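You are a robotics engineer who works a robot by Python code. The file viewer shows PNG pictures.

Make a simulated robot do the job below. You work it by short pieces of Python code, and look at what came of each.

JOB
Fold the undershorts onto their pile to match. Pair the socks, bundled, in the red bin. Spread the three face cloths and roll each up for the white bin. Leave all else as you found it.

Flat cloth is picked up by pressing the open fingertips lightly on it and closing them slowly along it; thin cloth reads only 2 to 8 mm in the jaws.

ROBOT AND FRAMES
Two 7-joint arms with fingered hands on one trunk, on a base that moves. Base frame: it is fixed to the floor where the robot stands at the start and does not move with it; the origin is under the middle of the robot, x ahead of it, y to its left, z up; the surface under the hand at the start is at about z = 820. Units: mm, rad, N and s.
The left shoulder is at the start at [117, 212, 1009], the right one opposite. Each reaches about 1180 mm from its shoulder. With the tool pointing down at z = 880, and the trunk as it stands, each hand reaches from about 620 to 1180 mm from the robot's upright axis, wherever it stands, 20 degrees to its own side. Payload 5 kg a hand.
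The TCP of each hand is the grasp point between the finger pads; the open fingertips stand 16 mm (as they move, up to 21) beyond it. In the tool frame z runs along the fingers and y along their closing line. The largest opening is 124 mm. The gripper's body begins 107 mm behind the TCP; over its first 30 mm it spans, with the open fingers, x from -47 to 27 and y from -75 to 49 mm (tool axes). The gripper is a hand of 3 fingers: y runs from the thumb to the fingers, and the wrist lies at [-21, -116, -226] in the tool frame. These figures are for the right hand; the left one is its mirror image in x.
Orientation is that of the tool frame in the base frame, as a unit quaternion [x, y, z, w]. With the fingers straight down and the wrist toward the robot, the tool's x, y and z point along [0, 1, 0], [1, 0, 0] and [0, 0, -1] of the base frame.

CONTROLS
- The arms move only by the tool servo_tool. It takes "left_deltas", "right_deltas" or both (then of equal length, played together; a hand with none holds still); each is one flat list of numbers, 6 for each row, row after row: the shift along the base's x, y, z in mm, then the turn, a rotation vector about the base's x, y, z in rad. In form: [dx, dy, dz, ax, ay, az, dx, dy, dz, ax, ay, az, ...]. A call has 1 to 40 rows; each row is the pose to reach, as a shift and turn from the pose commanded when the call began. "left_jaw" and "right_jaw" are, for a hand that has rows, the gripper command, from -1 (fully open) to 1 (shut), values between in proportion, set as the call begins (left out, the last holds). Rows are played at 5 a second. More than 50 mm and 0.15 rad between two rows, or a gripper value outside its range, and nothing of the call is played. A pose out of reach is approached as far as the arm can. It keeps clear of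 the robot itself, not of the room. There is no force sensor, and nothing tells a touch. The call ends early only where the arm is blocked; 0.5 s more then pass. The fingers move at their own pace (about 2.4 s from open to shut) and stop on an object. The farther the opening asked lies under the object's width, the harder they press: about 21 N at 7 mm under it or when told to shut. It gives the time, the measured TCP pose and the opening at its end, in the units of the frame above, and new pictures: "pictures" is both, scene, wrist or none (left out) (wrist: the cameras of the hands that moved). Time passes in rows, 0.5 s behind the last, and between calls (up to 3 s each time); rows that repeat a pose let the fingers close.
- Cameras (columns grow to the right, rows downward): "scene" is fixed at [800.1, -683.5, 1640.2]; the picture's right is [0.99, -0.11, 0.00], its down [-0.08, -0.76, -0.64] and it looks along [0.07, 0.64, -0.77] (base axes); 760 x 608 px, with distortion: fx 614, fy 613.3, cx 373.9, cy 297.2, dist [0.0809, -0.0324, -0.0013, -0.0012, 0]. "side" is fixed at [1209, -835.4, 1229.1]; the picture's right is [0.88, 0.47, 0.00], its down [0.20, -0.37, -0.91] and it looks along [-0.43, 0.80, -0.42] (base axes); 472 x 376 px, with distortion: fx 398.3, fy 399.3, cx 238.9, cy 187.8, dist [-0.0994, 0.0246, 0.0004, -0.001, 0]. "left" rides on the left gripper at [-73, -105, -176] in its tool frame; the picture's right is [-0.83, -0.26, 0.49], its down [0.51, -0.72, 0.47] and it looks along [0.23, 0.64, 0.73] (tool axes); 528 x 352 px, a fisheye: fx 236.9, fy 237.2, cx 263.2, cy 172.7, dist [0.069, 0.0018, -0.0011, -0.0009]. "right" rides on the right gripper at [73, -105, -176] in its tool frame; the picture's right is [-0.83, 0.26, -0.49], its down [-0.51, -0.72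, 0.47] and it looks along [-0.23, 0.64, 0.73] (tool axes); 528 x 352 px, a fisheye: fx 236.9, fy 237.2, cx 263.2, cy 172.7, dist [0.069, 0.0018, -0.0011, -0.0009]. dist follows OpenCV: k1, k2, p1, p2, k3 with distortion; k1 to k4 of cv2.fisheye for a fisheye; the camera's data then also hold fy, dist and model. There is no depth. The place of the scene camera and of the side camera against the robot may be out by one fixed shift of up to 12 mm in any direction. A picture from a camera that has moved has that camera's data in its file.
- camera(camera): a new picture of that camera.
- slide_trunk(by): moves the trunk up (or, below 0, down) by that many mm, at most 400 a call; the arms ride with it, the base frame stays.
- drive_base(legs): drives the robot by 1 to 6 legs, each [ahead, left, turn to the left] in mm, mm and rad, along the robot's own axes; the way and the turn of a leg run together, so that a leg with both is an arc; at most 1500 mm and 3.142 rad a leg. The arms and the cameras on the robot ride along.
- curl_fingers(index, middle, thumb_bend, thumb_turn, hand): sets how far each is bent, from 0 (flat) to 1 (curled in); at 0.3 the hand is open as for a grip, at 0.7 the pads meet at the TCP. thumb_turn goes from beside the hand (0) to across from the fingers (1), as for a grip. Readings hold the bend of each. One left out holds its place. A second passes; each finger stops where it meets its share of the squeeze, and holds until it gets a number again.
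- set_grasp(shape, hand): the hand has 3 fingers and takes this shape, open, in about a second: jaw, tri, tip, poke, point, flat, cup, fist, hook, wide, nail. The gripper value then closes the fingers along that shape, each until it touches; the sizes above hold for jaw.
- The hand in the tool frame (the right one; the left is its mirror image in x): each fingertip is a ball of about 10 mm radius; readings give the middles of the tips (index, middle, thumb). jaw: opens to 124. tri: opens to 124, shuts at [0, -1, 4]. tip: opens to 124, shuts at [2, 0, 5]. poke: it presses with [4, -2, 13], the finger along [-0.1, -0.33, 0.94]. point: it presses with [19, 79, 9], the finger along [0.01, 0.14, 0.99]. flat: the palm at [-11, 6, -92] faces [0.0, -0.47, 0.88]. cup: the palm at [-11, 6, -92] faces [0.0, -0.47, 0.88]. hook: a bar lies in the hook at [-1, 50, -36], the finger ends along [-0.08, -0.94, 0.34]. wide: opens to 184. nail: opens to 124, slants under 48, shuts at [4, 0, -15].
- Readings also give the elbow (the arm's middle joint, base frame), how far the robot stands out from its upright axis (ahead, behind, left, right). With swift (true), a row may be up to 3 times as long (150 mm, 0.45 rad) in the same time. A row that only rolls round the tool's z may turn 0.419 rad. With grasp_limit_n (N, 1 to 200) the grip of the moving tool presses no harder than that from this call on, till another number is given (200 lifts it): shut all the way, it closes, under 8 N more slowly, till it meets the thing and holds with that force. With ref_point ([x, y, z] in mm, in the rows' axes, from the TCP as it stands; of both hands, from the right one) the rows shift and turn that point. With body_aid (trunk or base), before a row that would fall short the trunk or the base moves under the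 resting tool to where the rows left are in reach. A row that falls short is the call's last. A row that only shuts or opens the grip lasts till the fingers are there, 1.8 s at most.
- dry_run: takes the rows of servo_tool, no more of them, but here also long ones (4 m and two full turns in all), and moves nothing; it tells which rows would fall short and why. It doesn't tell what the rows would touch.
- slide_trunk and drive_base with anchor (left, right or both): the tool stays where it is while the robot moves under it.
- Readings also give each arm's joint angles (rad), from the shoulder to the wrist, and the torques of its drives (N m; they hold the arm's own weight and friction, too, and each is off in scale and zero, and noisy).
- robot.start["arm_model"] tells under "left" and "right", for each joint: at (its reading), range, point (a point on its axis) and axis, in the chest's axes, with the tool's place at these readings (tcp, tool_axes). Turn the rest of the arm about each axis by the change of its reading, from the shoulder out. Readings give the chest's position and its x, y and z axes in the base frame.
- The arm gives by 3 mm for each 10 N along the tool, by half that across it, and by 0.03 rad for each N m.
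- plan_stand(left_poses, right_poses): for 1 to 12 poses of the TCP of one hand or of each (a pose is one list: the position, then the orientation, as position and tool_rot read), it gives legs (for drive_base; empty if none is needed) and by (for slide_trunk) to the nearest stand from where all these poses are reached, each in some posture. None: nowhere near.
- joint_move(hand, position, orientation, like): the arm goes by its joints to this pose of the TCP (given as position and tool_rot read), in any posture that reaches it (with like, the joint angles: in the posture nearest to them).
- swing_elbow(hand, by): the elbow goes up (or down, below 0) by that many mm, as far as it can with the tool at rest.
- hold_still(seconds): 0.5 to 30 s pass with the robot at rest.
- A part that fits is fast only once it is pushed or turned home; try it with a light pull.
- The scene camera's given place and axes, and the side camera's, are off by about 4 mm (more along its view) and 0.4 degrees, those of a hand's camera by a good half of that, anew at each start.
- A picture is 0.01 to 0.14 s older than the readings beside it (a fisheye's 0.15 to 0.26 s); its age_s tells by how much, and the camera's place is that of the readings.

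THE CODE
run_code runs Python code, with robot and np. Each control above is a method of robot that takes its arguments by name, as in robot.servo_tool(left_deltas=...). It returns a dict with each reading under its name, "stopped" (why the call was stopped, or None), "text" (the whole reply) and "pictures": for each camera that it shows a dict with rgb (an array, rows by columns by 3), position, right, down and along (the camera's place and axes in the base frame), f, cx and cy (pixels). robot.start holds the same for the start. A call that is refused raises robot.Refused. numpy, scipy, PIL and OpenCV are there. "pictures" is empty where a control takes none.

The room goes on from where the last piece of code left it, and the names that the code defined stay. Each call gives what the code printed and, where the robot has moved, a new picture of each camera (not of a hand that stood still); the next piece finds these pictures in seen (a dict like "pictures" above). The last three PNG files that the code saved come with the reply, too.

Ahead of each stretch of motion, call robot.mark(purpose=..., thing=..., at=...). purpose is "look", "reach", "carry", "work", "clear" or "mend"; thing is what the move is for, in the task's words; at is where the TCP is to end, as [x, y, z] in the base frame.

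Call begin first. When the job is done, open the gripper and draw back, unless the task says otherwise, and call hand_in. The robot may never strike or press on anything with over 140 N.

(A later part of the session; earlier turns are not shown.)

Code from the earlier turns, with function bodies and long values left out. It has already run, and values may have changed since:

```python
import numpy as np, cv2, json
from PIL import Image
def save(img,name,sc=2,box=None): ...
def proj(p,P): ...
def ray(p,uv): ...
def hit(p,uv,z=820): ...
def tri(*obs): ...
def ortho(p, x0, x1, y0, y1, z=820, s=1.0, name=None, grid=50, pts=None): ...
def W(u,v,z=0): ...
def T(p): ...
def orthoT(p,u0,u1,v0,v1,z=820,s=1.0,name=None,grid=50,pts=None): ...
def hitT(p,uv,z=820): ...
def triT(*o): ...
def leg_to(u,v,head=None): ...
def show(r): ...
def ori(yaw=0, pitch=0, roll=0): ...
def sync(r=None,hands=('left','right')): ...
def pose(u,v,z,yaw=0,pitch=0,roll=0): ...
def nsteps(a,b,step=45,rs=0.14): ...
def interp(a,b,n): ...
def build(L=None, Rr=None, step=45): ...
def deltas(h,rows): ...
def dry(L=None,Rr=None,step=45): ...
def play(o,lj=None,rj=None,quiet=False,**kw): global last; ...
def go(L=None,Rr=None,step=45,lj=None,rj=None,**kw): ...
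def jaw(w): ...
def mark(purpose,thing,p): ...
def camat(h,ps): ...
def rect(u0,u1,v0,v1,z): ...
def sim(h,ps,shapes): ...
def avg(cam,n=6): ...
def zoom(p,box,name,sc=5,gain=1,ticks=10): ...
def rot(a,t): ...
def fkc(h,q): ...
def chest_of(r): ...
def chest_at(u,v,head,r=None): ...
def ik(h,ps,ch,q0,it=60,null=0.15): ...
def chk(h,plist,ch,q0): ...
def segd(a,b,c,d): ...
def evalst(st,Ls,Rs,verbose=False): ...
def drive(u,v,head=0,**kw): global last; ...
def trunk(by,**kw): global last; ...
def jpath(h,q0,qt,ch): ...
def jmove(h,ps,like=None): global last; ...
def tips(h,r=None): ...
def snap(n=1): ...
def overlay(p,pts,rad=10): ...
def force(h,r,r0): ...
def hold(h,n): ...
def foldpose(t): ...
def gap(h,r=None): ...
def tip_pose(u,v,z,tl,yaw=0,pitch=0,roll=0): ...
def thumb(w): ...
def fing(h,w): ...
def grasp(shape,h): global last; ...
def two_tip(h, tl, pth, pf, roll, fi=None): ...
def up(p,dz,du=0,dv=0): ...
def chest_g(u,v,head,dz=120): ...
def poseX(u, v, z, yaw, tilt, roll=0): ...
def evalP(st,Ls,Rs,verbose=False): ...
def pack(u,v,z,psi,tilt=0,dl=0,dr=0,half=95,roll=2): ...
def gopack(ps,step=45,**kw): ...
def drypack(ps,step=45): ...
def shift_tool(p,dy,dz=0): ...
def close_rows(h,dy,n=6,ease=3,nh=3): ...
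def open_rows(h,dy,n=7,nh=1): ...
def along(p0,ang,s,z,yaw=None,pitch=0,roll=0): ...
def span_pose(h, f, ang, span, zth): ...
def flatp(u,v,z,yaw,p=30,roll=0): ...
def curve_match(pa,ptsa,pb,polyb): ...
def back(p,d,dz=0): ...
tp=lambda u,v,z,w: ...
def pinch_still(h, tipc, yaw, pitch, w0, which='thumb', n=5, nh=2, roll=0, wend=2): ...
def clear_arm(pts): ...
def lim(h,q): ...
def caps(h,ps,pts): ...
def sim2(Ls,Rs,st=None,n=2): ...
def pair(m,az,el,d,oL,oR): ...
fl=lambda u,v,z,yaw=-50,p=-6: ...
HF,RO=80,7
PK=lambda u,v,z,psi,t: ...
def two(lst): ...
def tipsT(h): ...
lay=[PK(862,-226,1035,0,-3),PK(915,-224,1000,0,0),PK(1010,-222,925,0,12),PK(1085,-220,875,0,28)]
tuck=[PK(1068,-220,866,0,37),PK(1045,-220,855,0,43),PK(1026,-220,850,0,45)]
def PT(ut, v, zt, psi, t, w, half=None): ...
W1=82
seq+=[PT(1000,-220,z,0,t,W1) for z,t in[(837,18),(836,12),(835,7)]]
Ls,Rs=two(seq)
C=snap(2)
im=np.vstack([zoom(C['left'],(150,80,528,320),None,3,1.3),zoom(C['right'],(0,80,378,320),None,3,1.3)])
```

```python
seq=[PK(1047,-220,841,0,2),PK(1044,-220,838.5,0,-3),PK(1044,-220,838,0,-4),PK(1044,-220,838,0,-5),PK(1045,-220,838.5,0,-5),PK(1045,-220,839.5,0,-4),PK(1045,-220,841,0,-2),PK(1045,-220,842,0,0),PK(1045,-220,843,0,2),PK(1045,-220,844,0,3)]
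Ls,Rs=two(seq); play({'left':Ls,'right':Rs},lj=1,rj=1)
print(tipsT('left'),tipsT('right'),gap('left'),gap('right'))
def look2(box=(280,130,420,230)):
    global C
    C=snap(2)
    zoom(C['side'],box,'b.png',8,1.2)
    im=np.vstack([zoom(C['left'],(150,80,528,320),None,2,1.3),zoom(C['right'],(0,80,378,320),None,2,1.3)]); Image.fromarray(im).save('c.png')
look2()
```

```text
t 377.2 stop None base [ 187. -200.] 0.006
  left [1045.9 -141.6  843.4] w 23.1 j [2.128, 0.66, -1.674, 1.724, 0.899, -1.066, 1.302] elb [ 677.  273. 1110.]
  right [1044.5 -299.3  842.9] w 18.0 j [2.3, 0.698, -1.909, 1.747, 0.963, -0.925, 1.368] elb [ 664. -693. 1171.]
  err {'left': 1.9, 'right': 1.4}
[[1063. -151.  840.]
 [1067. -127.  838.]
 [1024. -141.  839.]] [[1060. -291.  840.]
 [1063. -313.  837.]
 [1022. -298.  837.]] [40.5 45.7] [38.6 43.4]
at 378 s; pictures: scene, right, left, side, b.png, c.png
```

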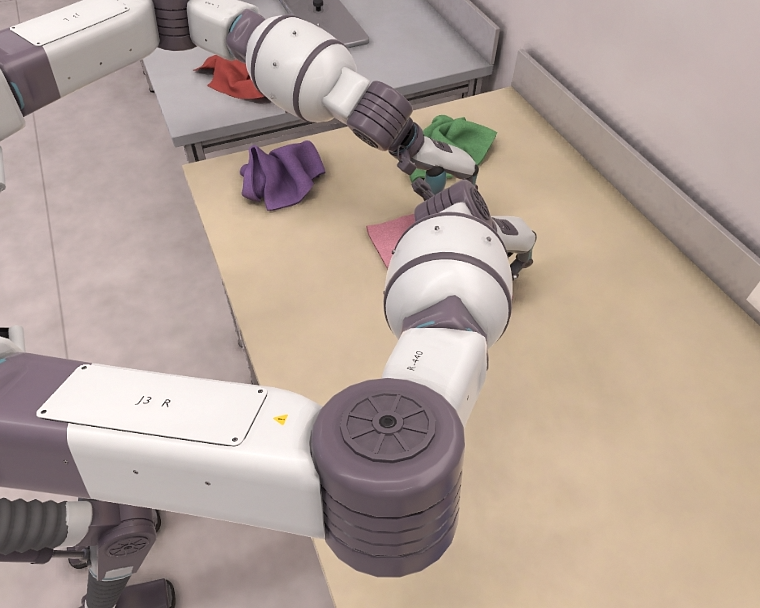

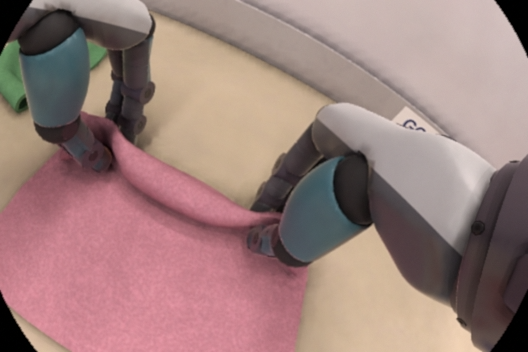

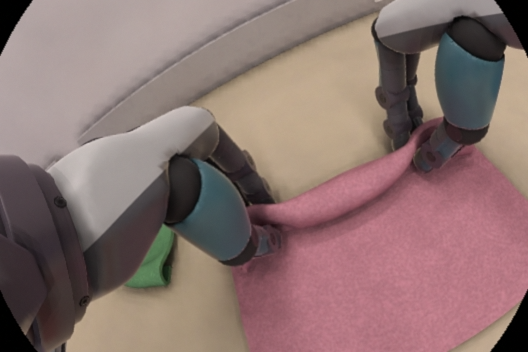

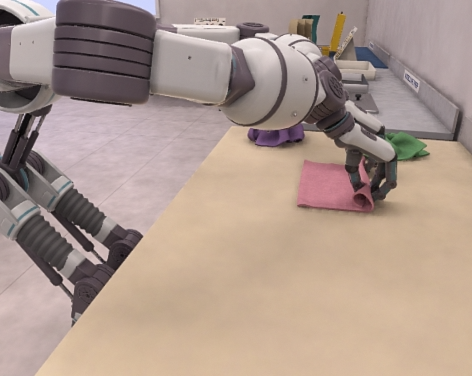

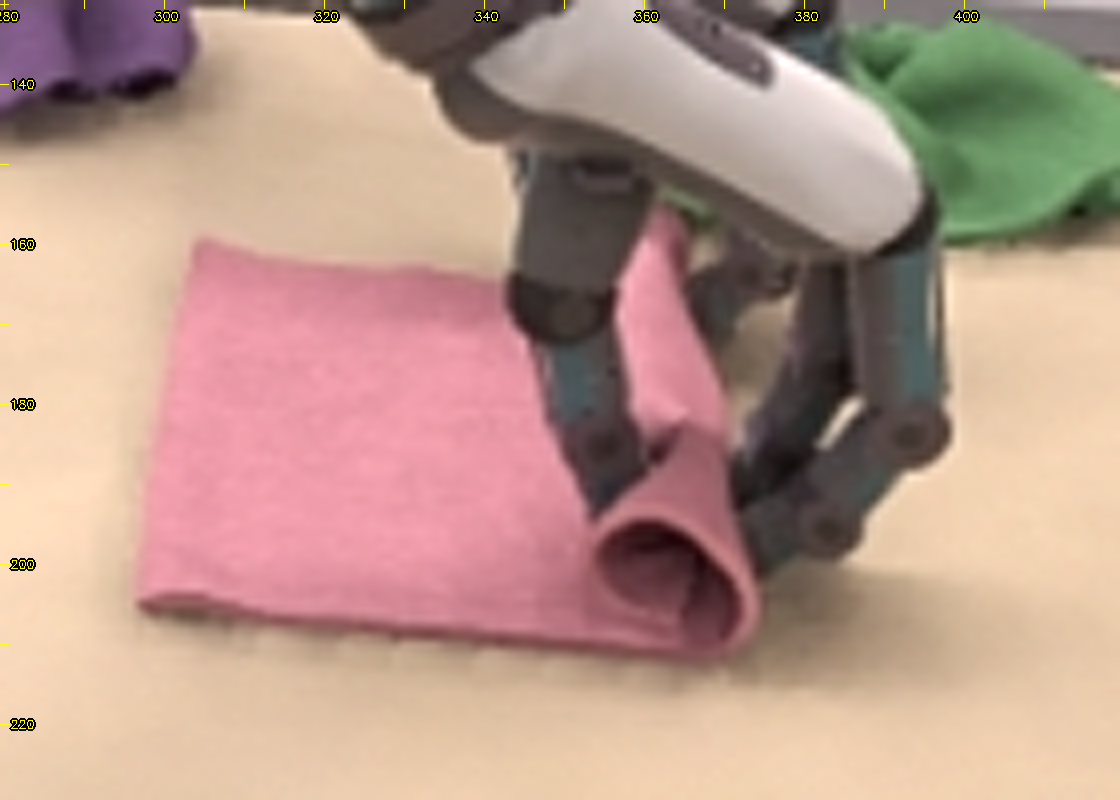

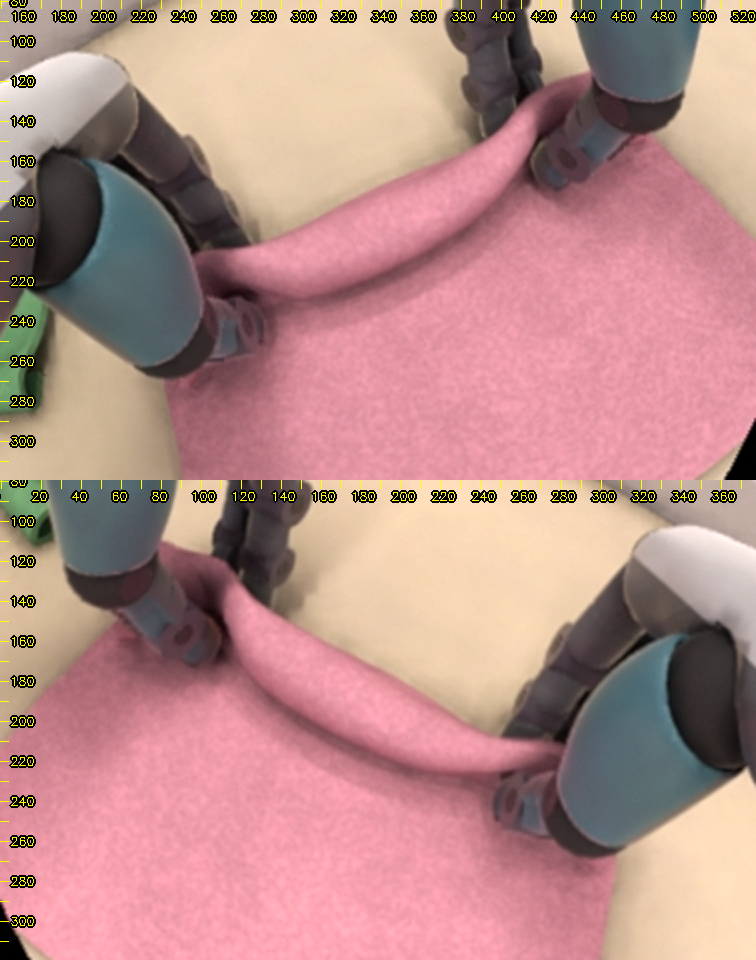

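```python
tuck=[PK(1039,-220,851,0,14),PK(1022,-220,856,0,31),PK(1000,-220,853,0,45)]
Ls,Rs=two(tuck); go(Ls,Rs,step=10)
print(tipsT('left'),tipsT('right'),gap('left'),gap('right'))
look2()
```

```text
t 380.9 stop None base [ 187. -200.] 0.006
  left [1000.9 -140.7  852.9] w 0.0 j [1.895, 0.775, -1.721, 2.065, -0.265, -1.218, 1.82] elb [ 630.  321. 1026.]
  right [ 999.7 -299.8  852.3] w 0.2 j [2.047, 0.827, -1.906, 2.084, -0.264, -1.199, 1.951] elb [ 626. -742. 1078.]
  err {'left': 1.1, 'right': 0.8}
[[1012. -152.  855.]
 [1009. -126.  853.]
 [ 996. -142.  843.]] [[1007. -290.  853.]
 [1008. -316.  852.]
 [ 993. -299.  839.]] [21.7 22.8] [21.9 26.3]
at 381 s; pictures: scene, right, left, side, b.png, c.png
```

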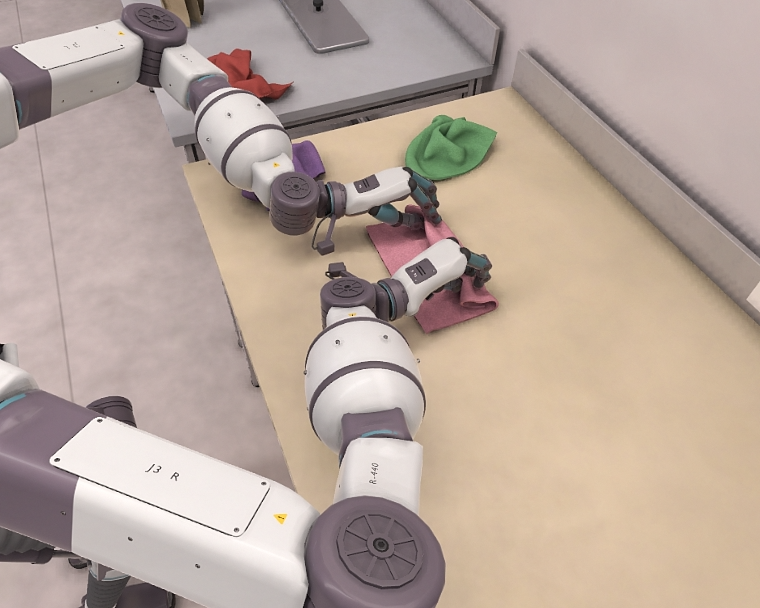

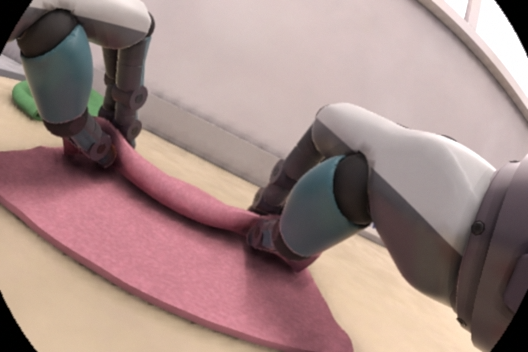

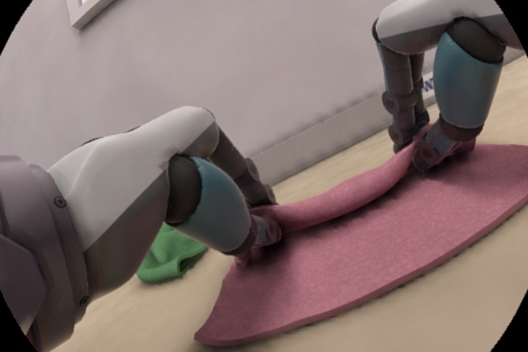

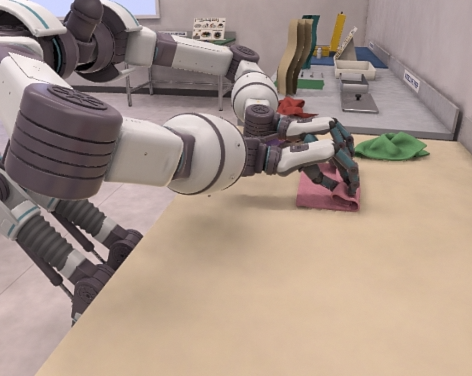

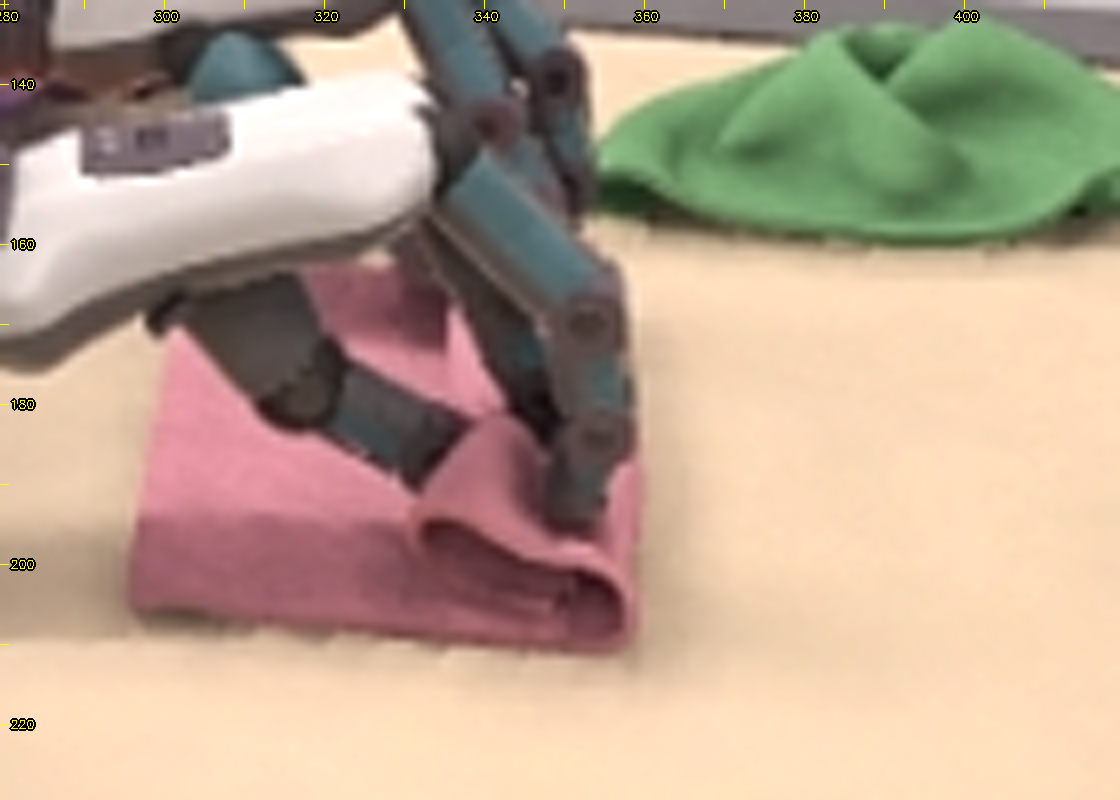

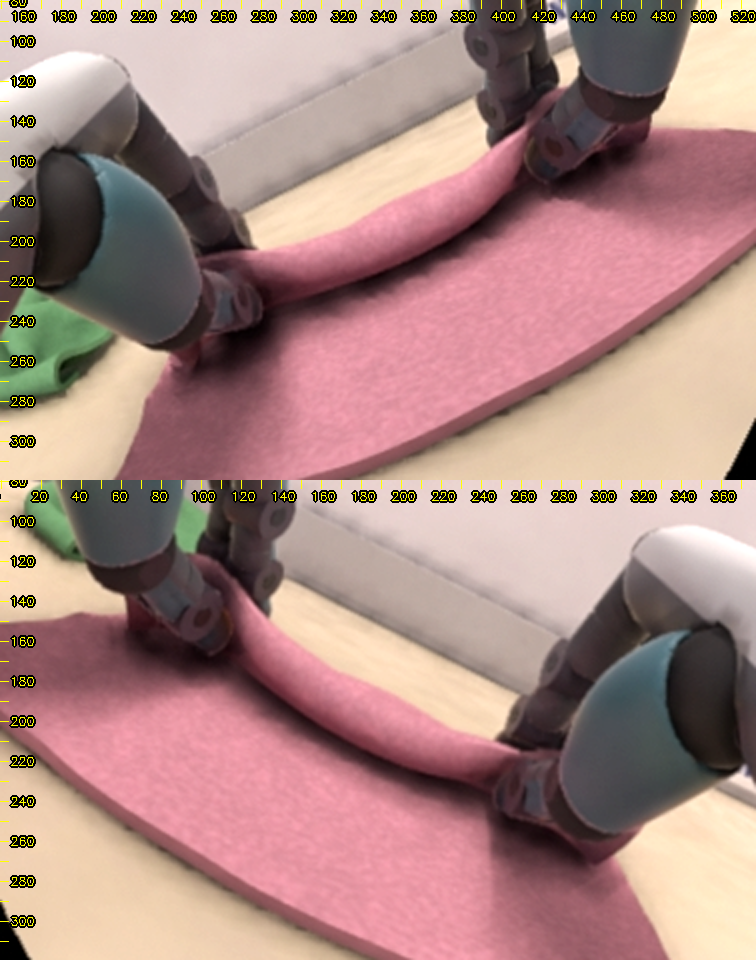

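```python
Ls,Rs=two([PK(1028,-220,852,0,46)]); go(Ls,Rs,step=7)
look2()
```

```text
t 385.1 stop None base [ 187. -200.] 0.006
  left [1028.5 -141.3  852. ] w 0.0 j [1.895, 0.75, -1.712, 1.993, -0.278, -1.173, 1.838] elb [ 634.  311. 1024.]
  right [1027.4 -299.3  850.6] w 0.2 j [2.032, 0.805, -1.883, 2.014, -0.279, -1.157, 1.958] elb [ 631. -734. 1074.]
  err {'left': 1.4, 'right': 1.7}
at 386 s; pictures: scene, right, left, side, b.png, c.png
```

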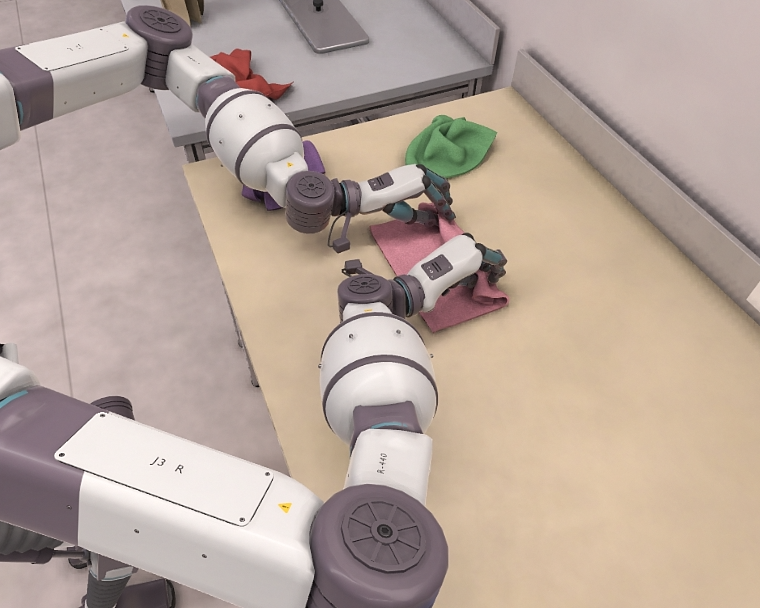

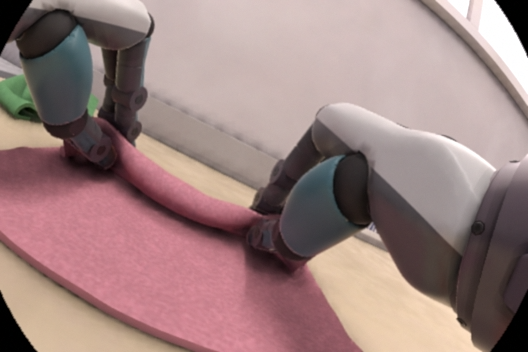

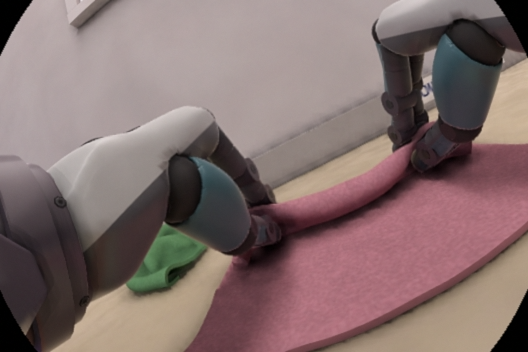

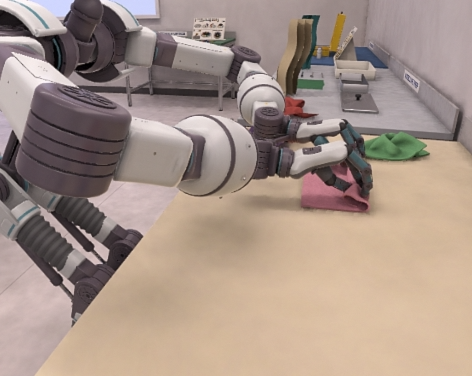

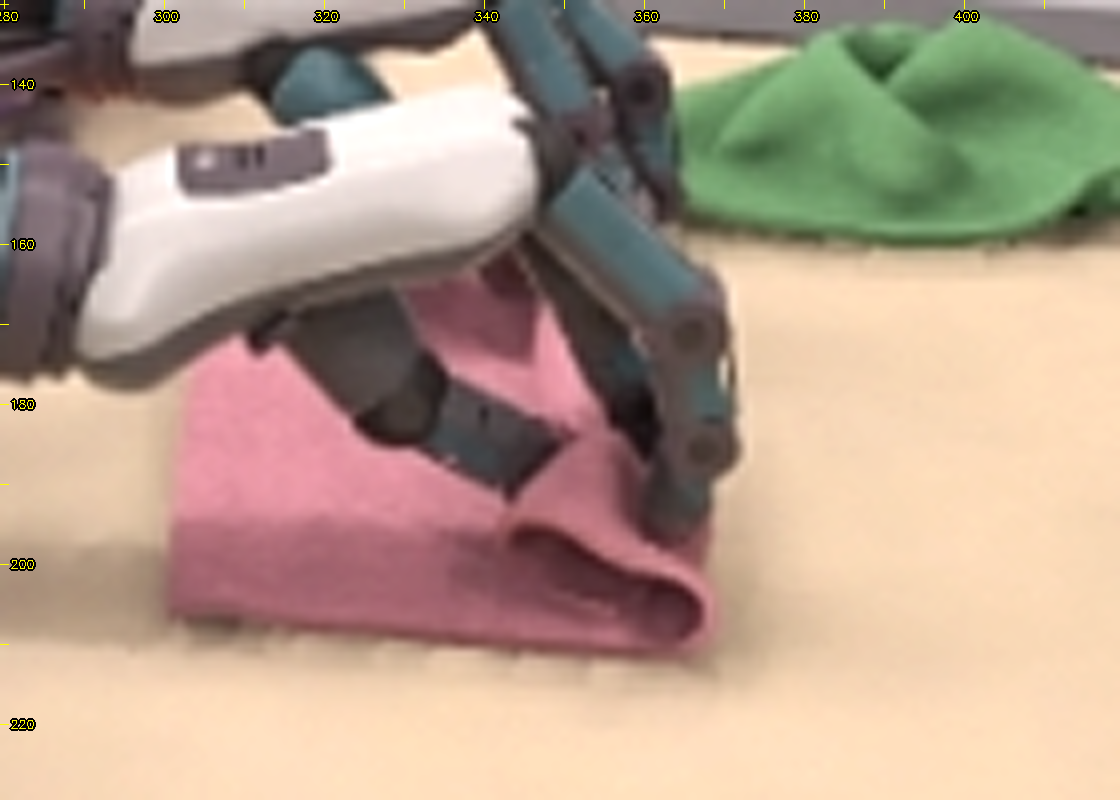

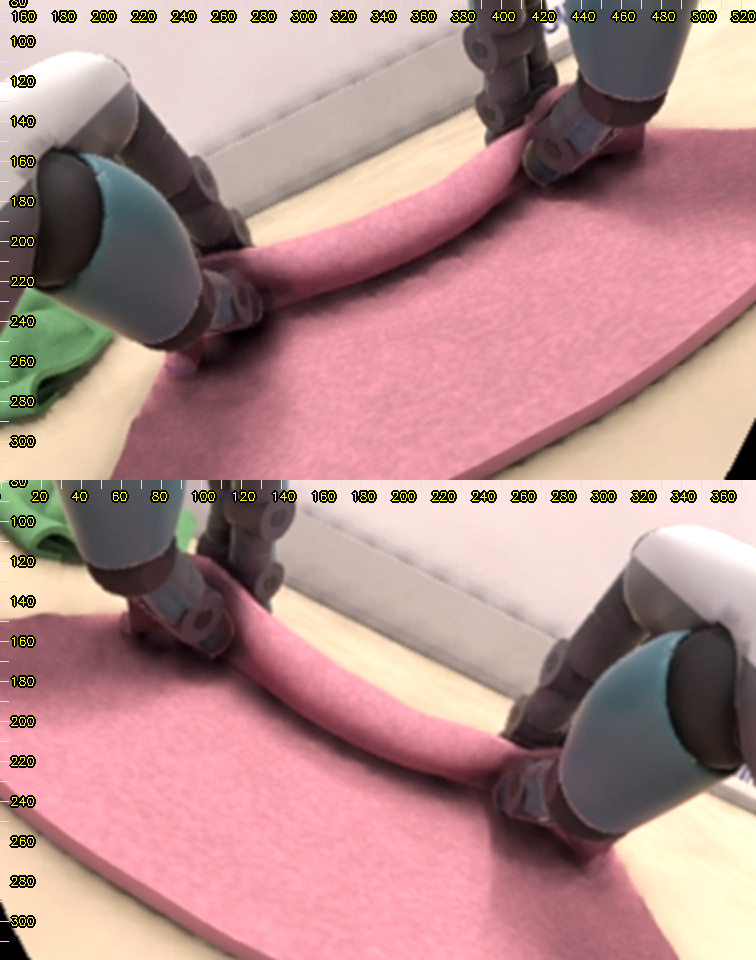

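```python
def regrip(u0,u1,v,W1=72,z0=841,psi=0):
    seq=[PT(u0+(u1-u0)*min(1,(i+1)/5),v,z0,psi,46-2.2*(i+1),W1*min(1,(i+1)/7)) for i in range(6)]
    seq+=[PT(u1,v,z,psi,t,W1) for z,t in[(z0,26),(z0-1,19),(839,12),(838,5)]]
    Ls,Rs=two(seq); play({'left':Ls,'right':Rs},lj=jaw(W1),rj=jaw(W1))
regrip(1021,979,-220)
print(tipsT('left'),tipsT('right'))
look2()
```

```text
t 388.4 stop None base [ 187. -200.] 0.006
  left [1026.7 -140.2  844.5] w 73.3 j [2.136, 0.688, -1.689, 1.805, 0.836, -1.082, 1.372] elb [ 669.  286. 1113.]
  right [1026.3 -301.2  844.5] w 71.5 j [2.318, 0.726, -1.932, 1.826, 0.881, -0.941, 1.456] elb [ 659. -705. 1175.]
  err {'left': 1.9, 'right': 1.8}
[[1073. -149.  844.]
 [1074. -125.  841.]
 [ 980. -140.  837.]] [[1073. -292.  844.]
 [1073. -316.  842.]
 [ 980. -300.  837.]]
at 389 s; pictures: scene, right, left, side, b.png, c.png
```

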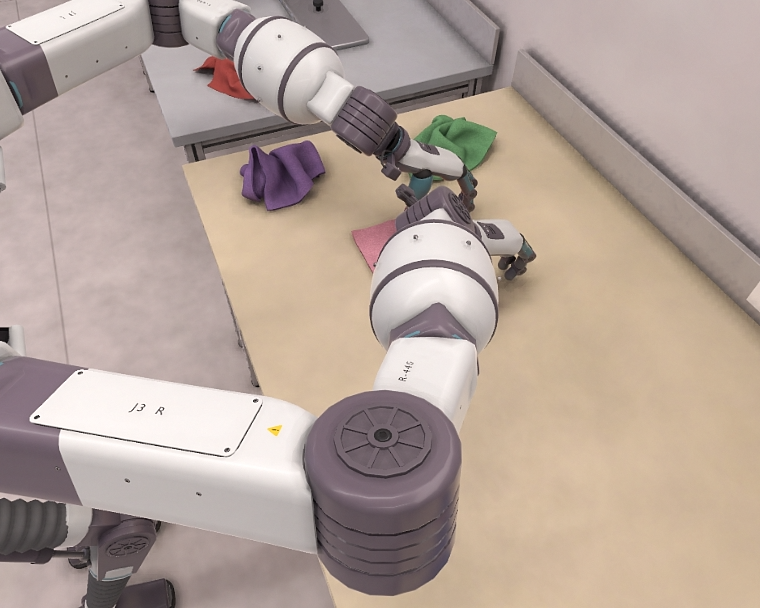

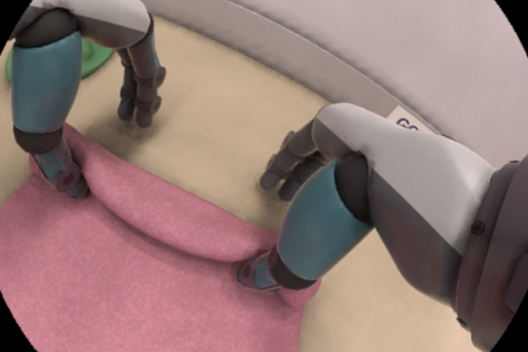

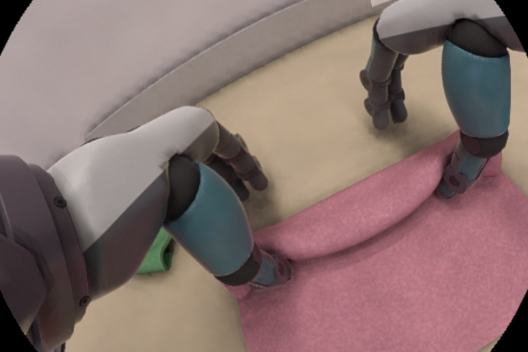

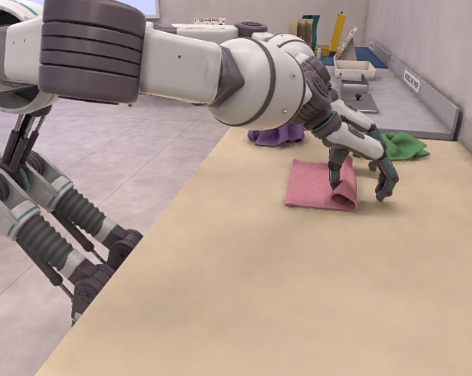

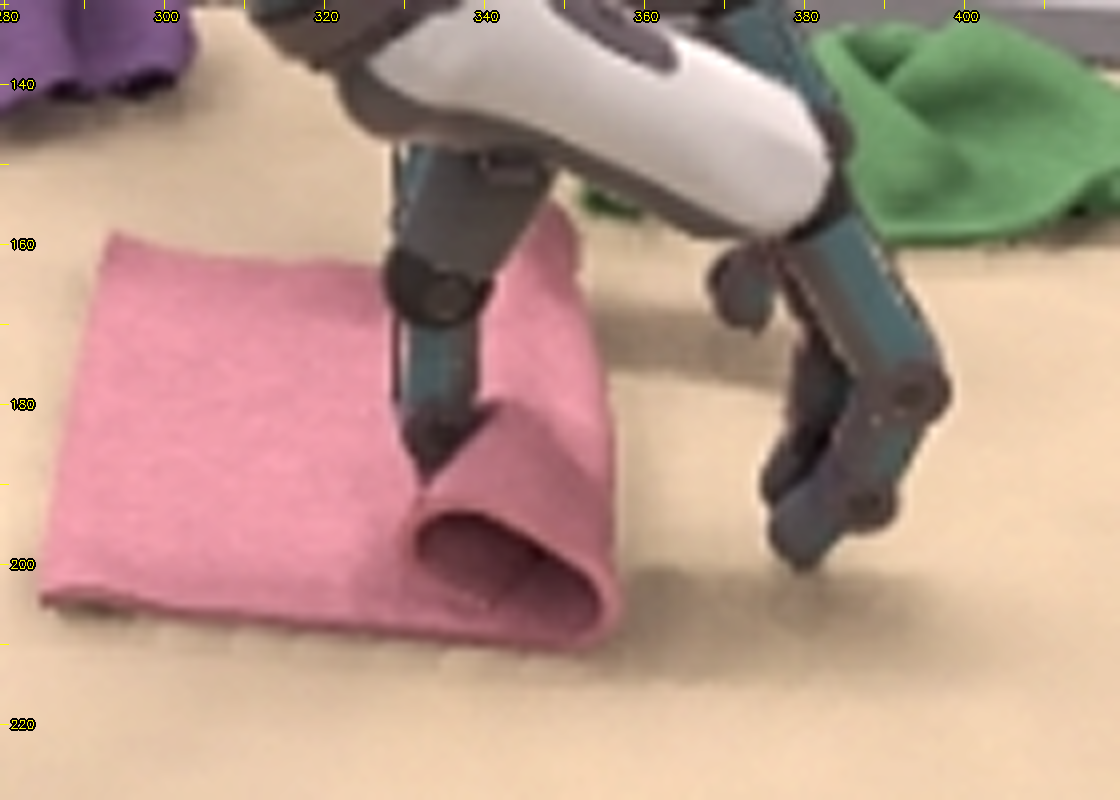

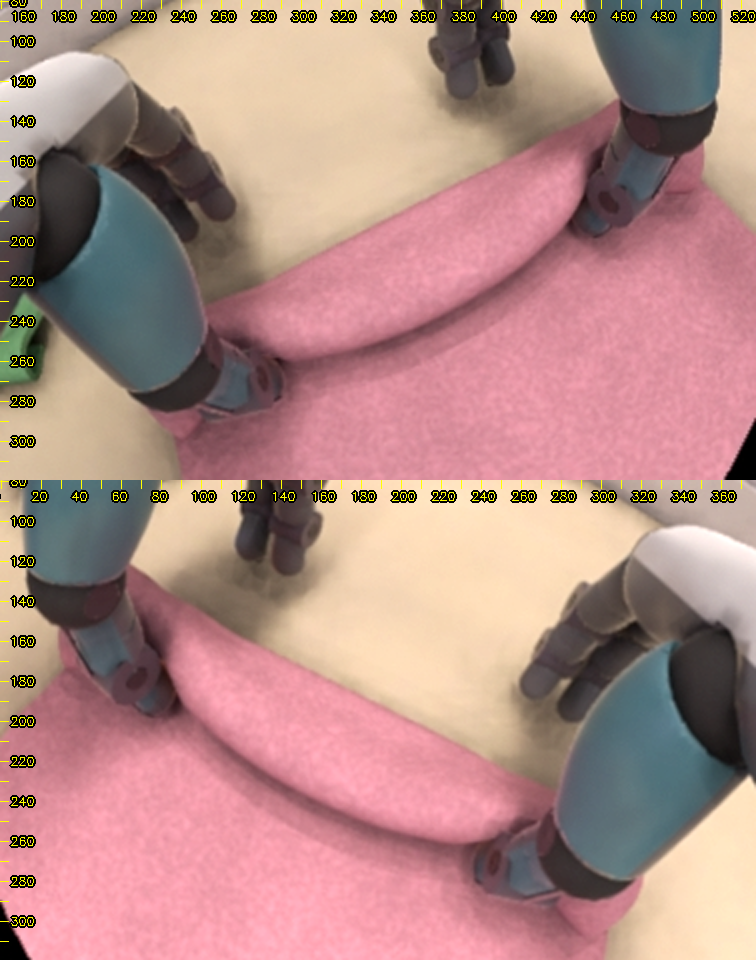

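```python
mark('mend','pink face cloth',PK(1085,-220,876,0,28)[1])
seq=[PT(980,-220,837,0,t,w) for t,w in[(12,66),(19,58),(26,50),(32,42),(36,34),(38,26),(38,18),(38,10),(38,4),(38,2),(38,2),(38,2)]]
Ls,Rs=two(seq); play({'left':Ls,'right':Rs},lj=1,rj=1)
print(tipsT('left'),tipsT('right'),gap('left'),gap('right'))
look2()
```

```text
t 391.4 stop None base [ 187. -200.] 0.006
  left [ 988.5 -140.3  847. ] w 0.1 j [1.934, 0.784, -1.717, 2.091, -0.091, -1.213, 1.772] elb [ 629.  323. 1040.]
  right [ 986.3 -300.2  848.4] w 0.1 j [2.093, 0.838, -1.908, 2.112, -0.094, -1.171, 1.901] elb [ 625. -745. 1094.]
  err {'left': 1.6, 'right': 1.3}
[[ 998. -150.  848.]
 [ 999. -125.  846.]
 [ 978. -141.  834.]] [[ 996. -291.  848.]
 [ 995. -316.  845.]
 [ 977. -300.  835.]] [26.7 28.7] [24.9 26.5]
at 392 s; pictures: scene, right, left, side, b.png, c.png
```

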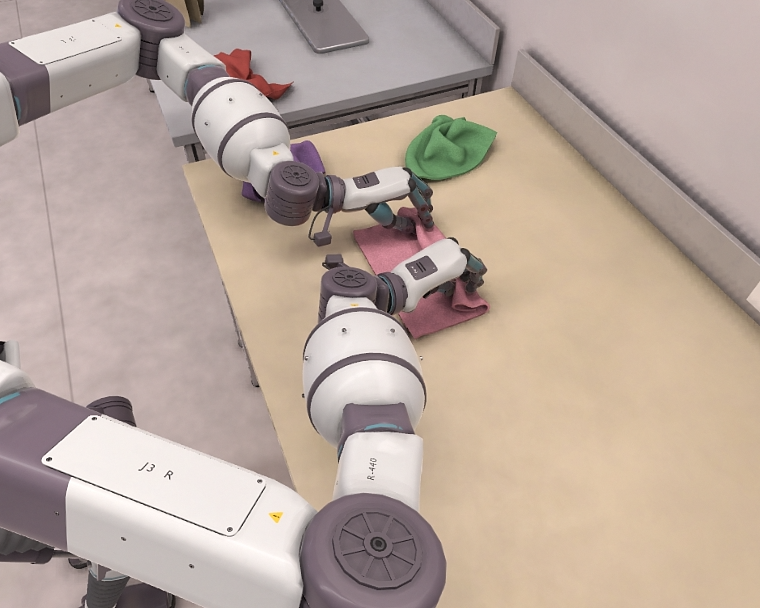

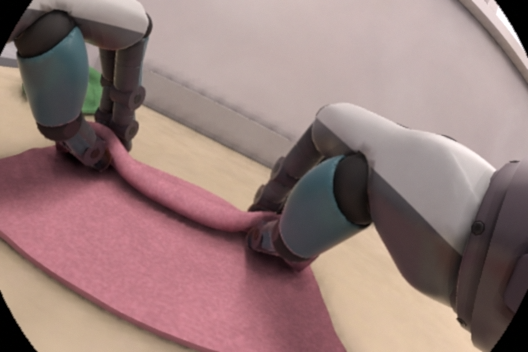

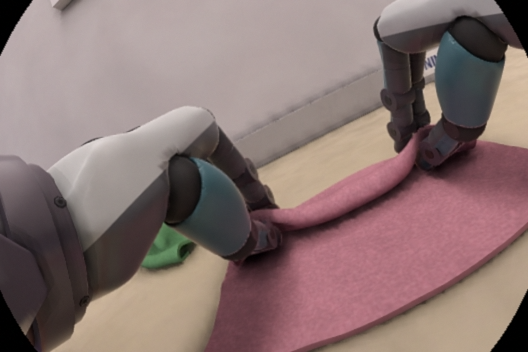

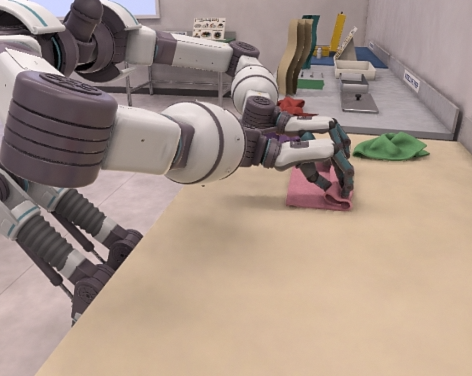

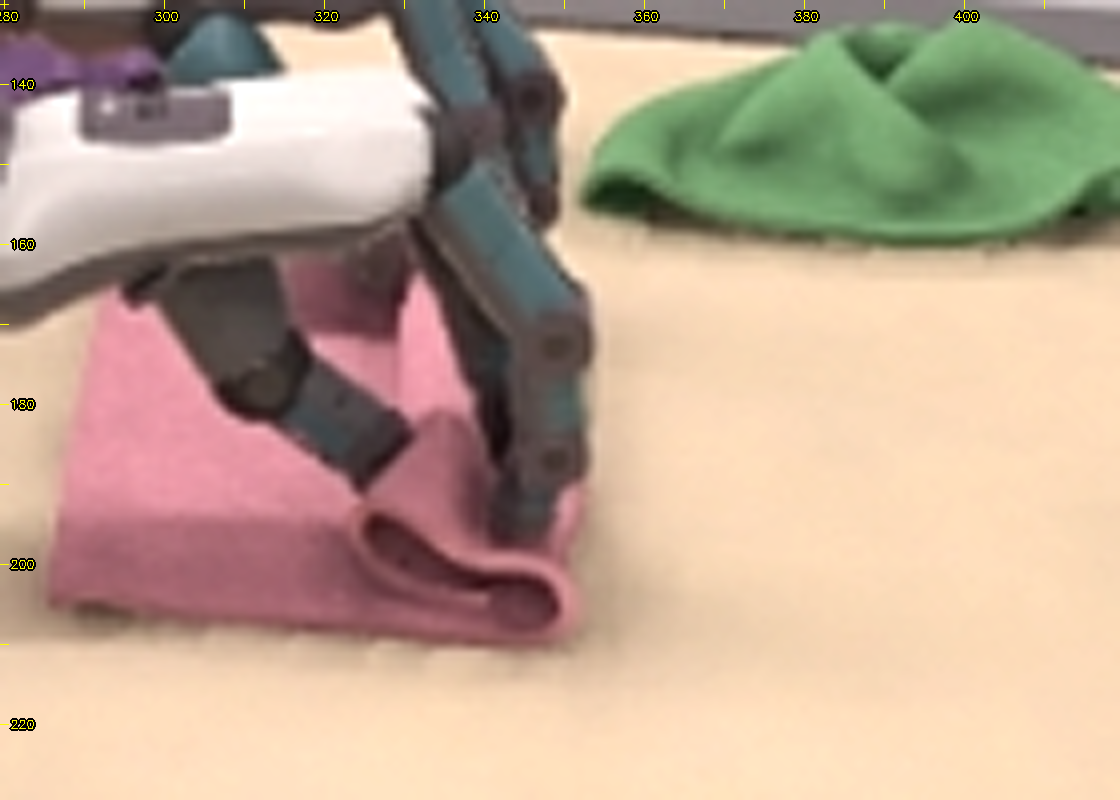

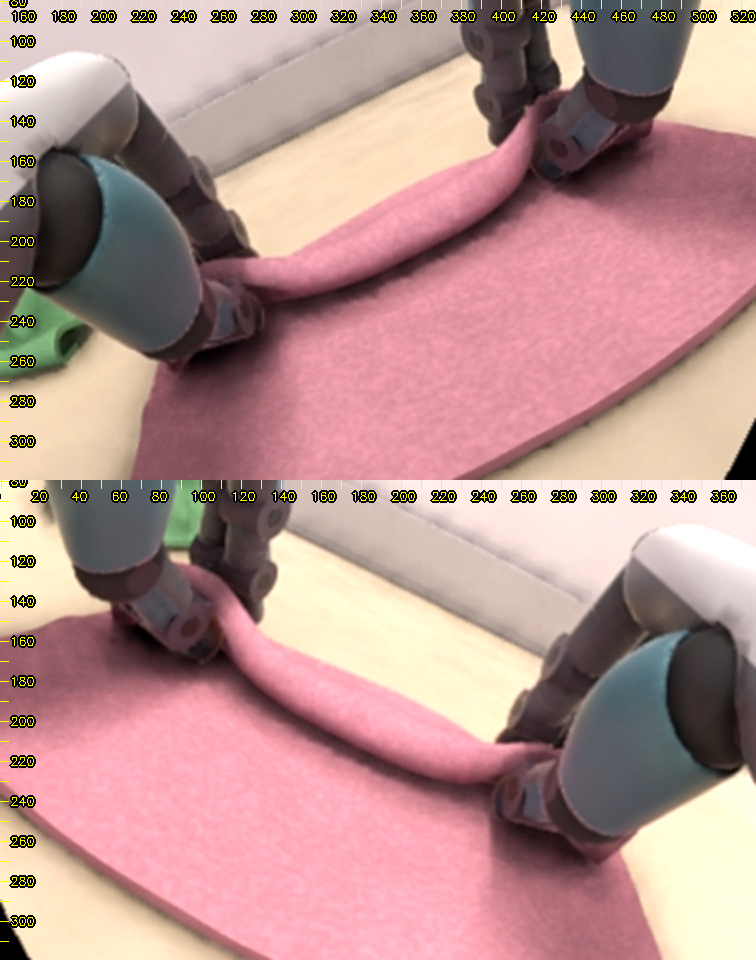

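```python
Ls,Rs=two([PK(1010,-220,874,0,28),PK(1060,-220,866,0,12),PK(1095,-220,851,0,2)]); go(Ls,Rs,step=14)
C=snap(2); a=zoom(C['side'],(330,150,430,230),None,8,1.2)
Ls,Rs=two([PK(1086,-220,854,0,14),PK(1074,-220,854,0,27)]); go(Ls,Rs,step=6,quiet=True)
C=snap(2); b=zoom(C['side'],(330,150,430,230),None,8,1.2)
Image.fromarray(np.hstack([a,b])).save('b.png')
im=np.vstack([zoom(C['left'],(150,80,528,320),None,2,1.3),zoom(C['right'],(0,80,378,320),None,2,1.3)]); Image.fromarray(im).save('c.png')
```

```text
t 394.3 stop None base [ 187. -200.] 0.006
  left [1095.  -140.2  852.5] w 0.1 j [2.162, 0.595, -1.696, 1.566, 0.991, -1.007, 1.215] elb [ 694.  246. 1121.]
  right [1095.1 -300.5  850.9] w 0.1 j [2.332, 0.623, -1.946, 1.583, 1.087, -0.859, 1.265] elb [ 685. -668. 1182.]
  err {'left': 1.5, 'right': 0.5}
at 397 s; pictures: scene, right, left, side, b.png, c.png
```

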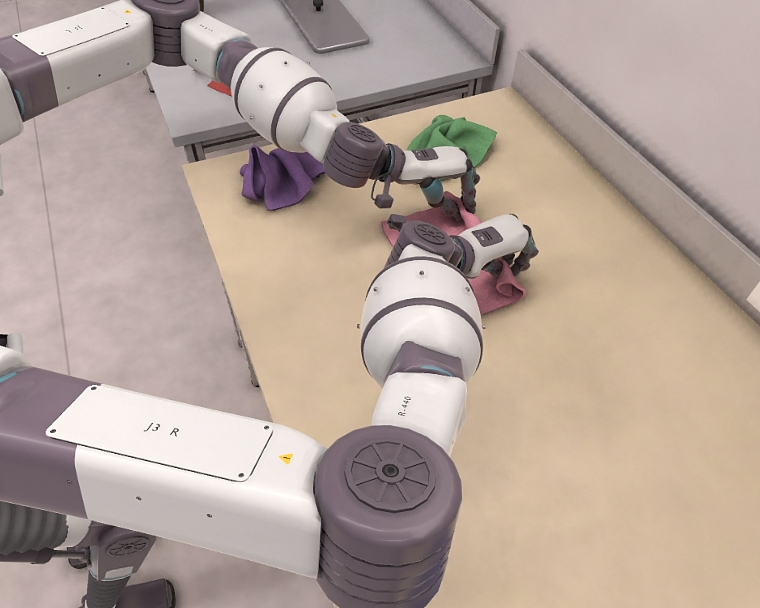

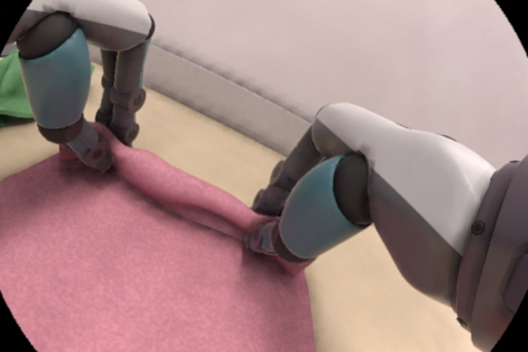

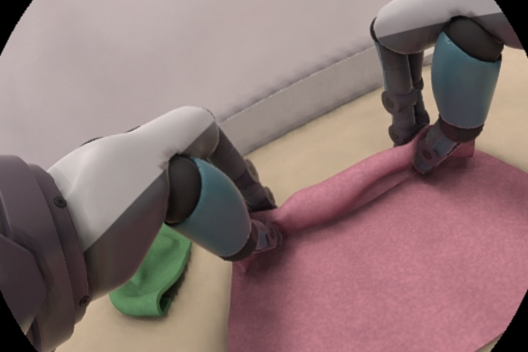

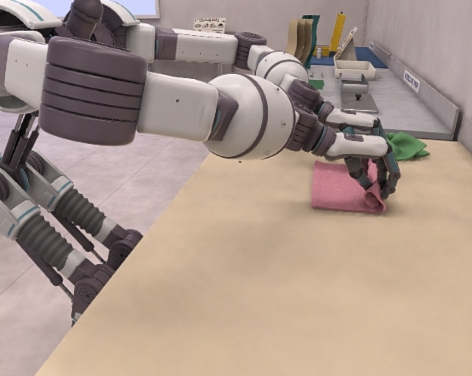

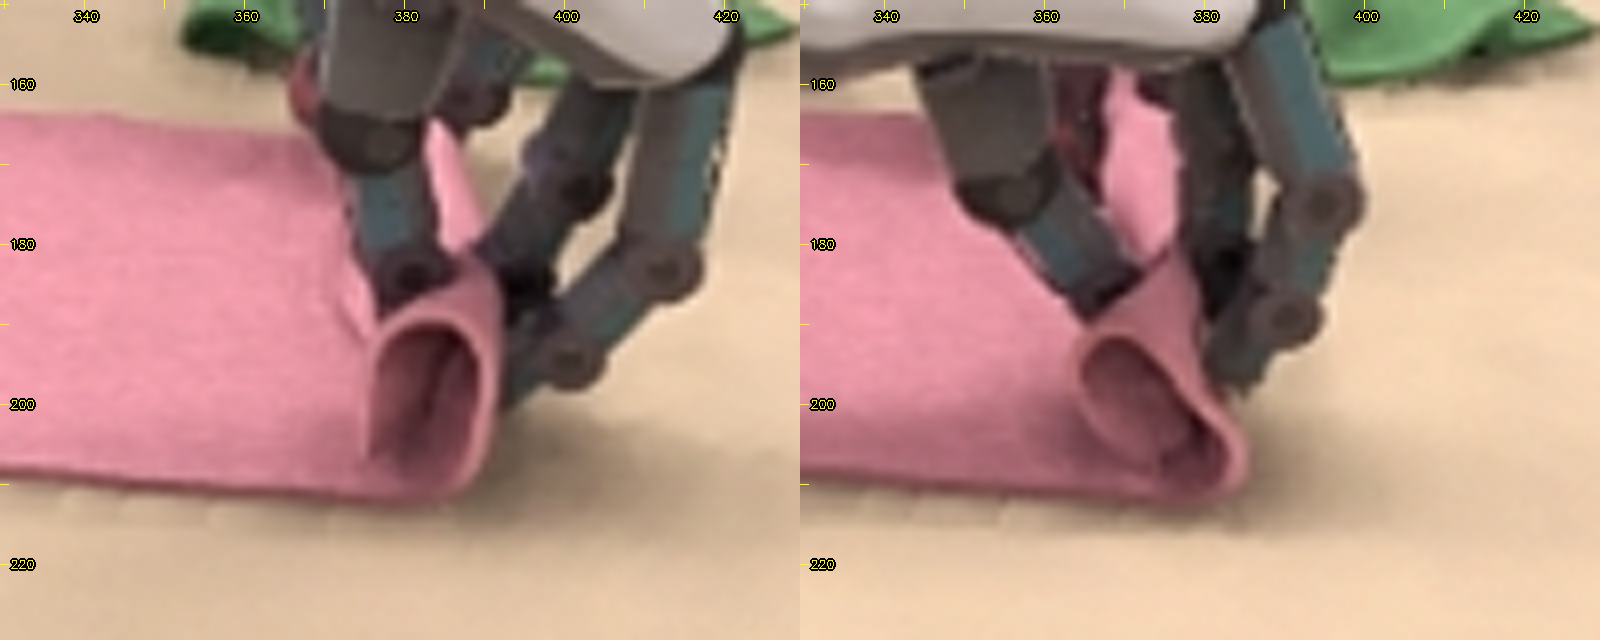

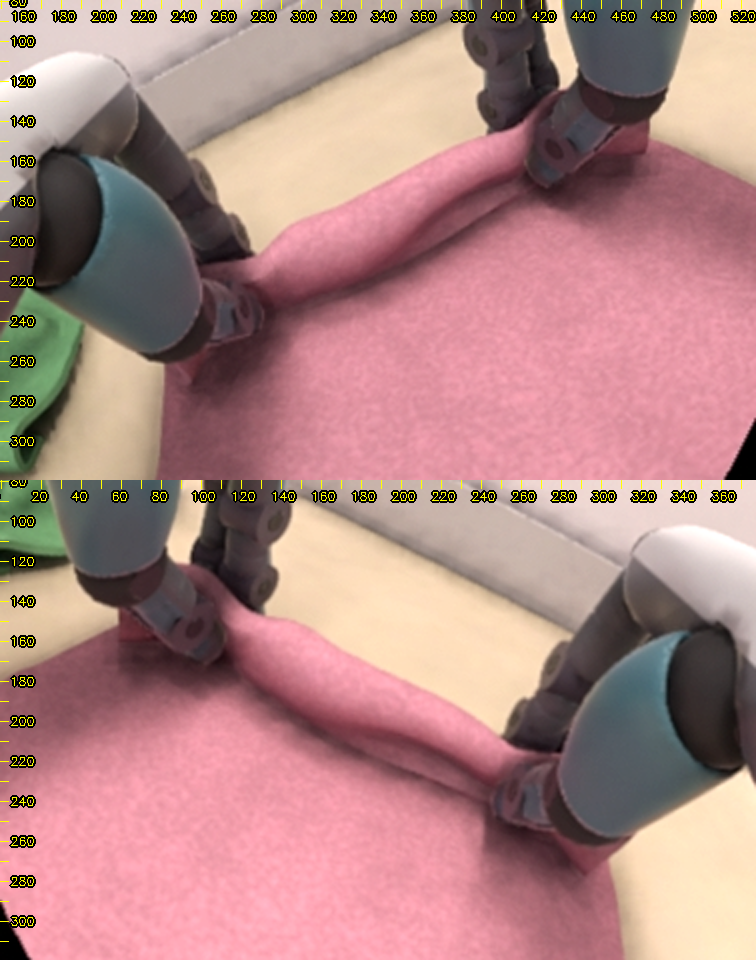

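```python
def PF(uf,v,zf,psi,t,w,half=None):
    a,b=pack(uf,v,zf,psi,t,half=half or HF,roll=RO)
    return (a[0]-a[1].apply([0,w/2+10.5,5]),a[1]),(b[0]-b[1].apply([0,w/2+10.5,5]),b[1])
mark('work','pink face cloth',PK(1000,-220,860,0,10)[1])
Ls,Rs=two([PK(1064,-220,848,0,34)]); go(Ls,Rs,step=5,quiet=True)
print(tipsT('left'),tipsT('right'))
C=snap(2); a=zoom(C['side'],(330,150,430,230),None,8,1.2); c1=zoom(C['left'],(150,80,528,320),None,2,1.3)
seq=[PF(1076,-220,848+0.6*i,0,t,w) for i,(t,w) in enumerate([(29,6),(23,16),(17,28),(12,40),(8,52),(6,62),(5,70),(5,70)])]
Ls,Rs=two(seq); play({'left':Ls,'right':Rs},lj=jaw(70),rj=jaw(70))
print(tipsT('left'),tipsT('right'))
C=snap(2); b=zoom(C['side'],(330,150,430,230),None,8,1.2)
Image.fromarray(np.hstack([a,b])).save('b.png')
im=np.vstack([c1,zoom(C['left'],(150,80,528,320),None,2,1.3),zoom(C['right'],(0,80,378,320),None,2,1.3)]); Image.fromarray(im).save('c.png')
```

```text
[[1071. -148.  847.]
 [1072. -123.  844.]
 [1054. -139.  835.]] [[1068. -289.  848.]
 [1070. -314.  844.]
 [1052. -298.  836.]]
t 399.8 stop None base [ 187. -200.] 0.006
  left [1030.9 -139.7  852.2] w 70.5 j [2.157, 0.682, -1.7, 1.796, 0.846, -1.08, 1.374] elb [ 670.  286. 1123.]
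  right [1030.6 -299.8  852.8] w 71.6 j [2.346, 0.719, -1.953, 1.819, 0.904, -0.929, 1.454] elb [ 658. -702. 1187.]
  err {'left': 1.2, 'right': 0.9}
[[1076. -150.  853.]
 [1076. -123.  850.]
 [ 986. -140.  845.]] [[1076. -290.  853.]
 [1076. -316.  850.]
 [ 985. -299.  845.]]
at 400 s; pictures: scene, right, left, side, b.png, c.png
```

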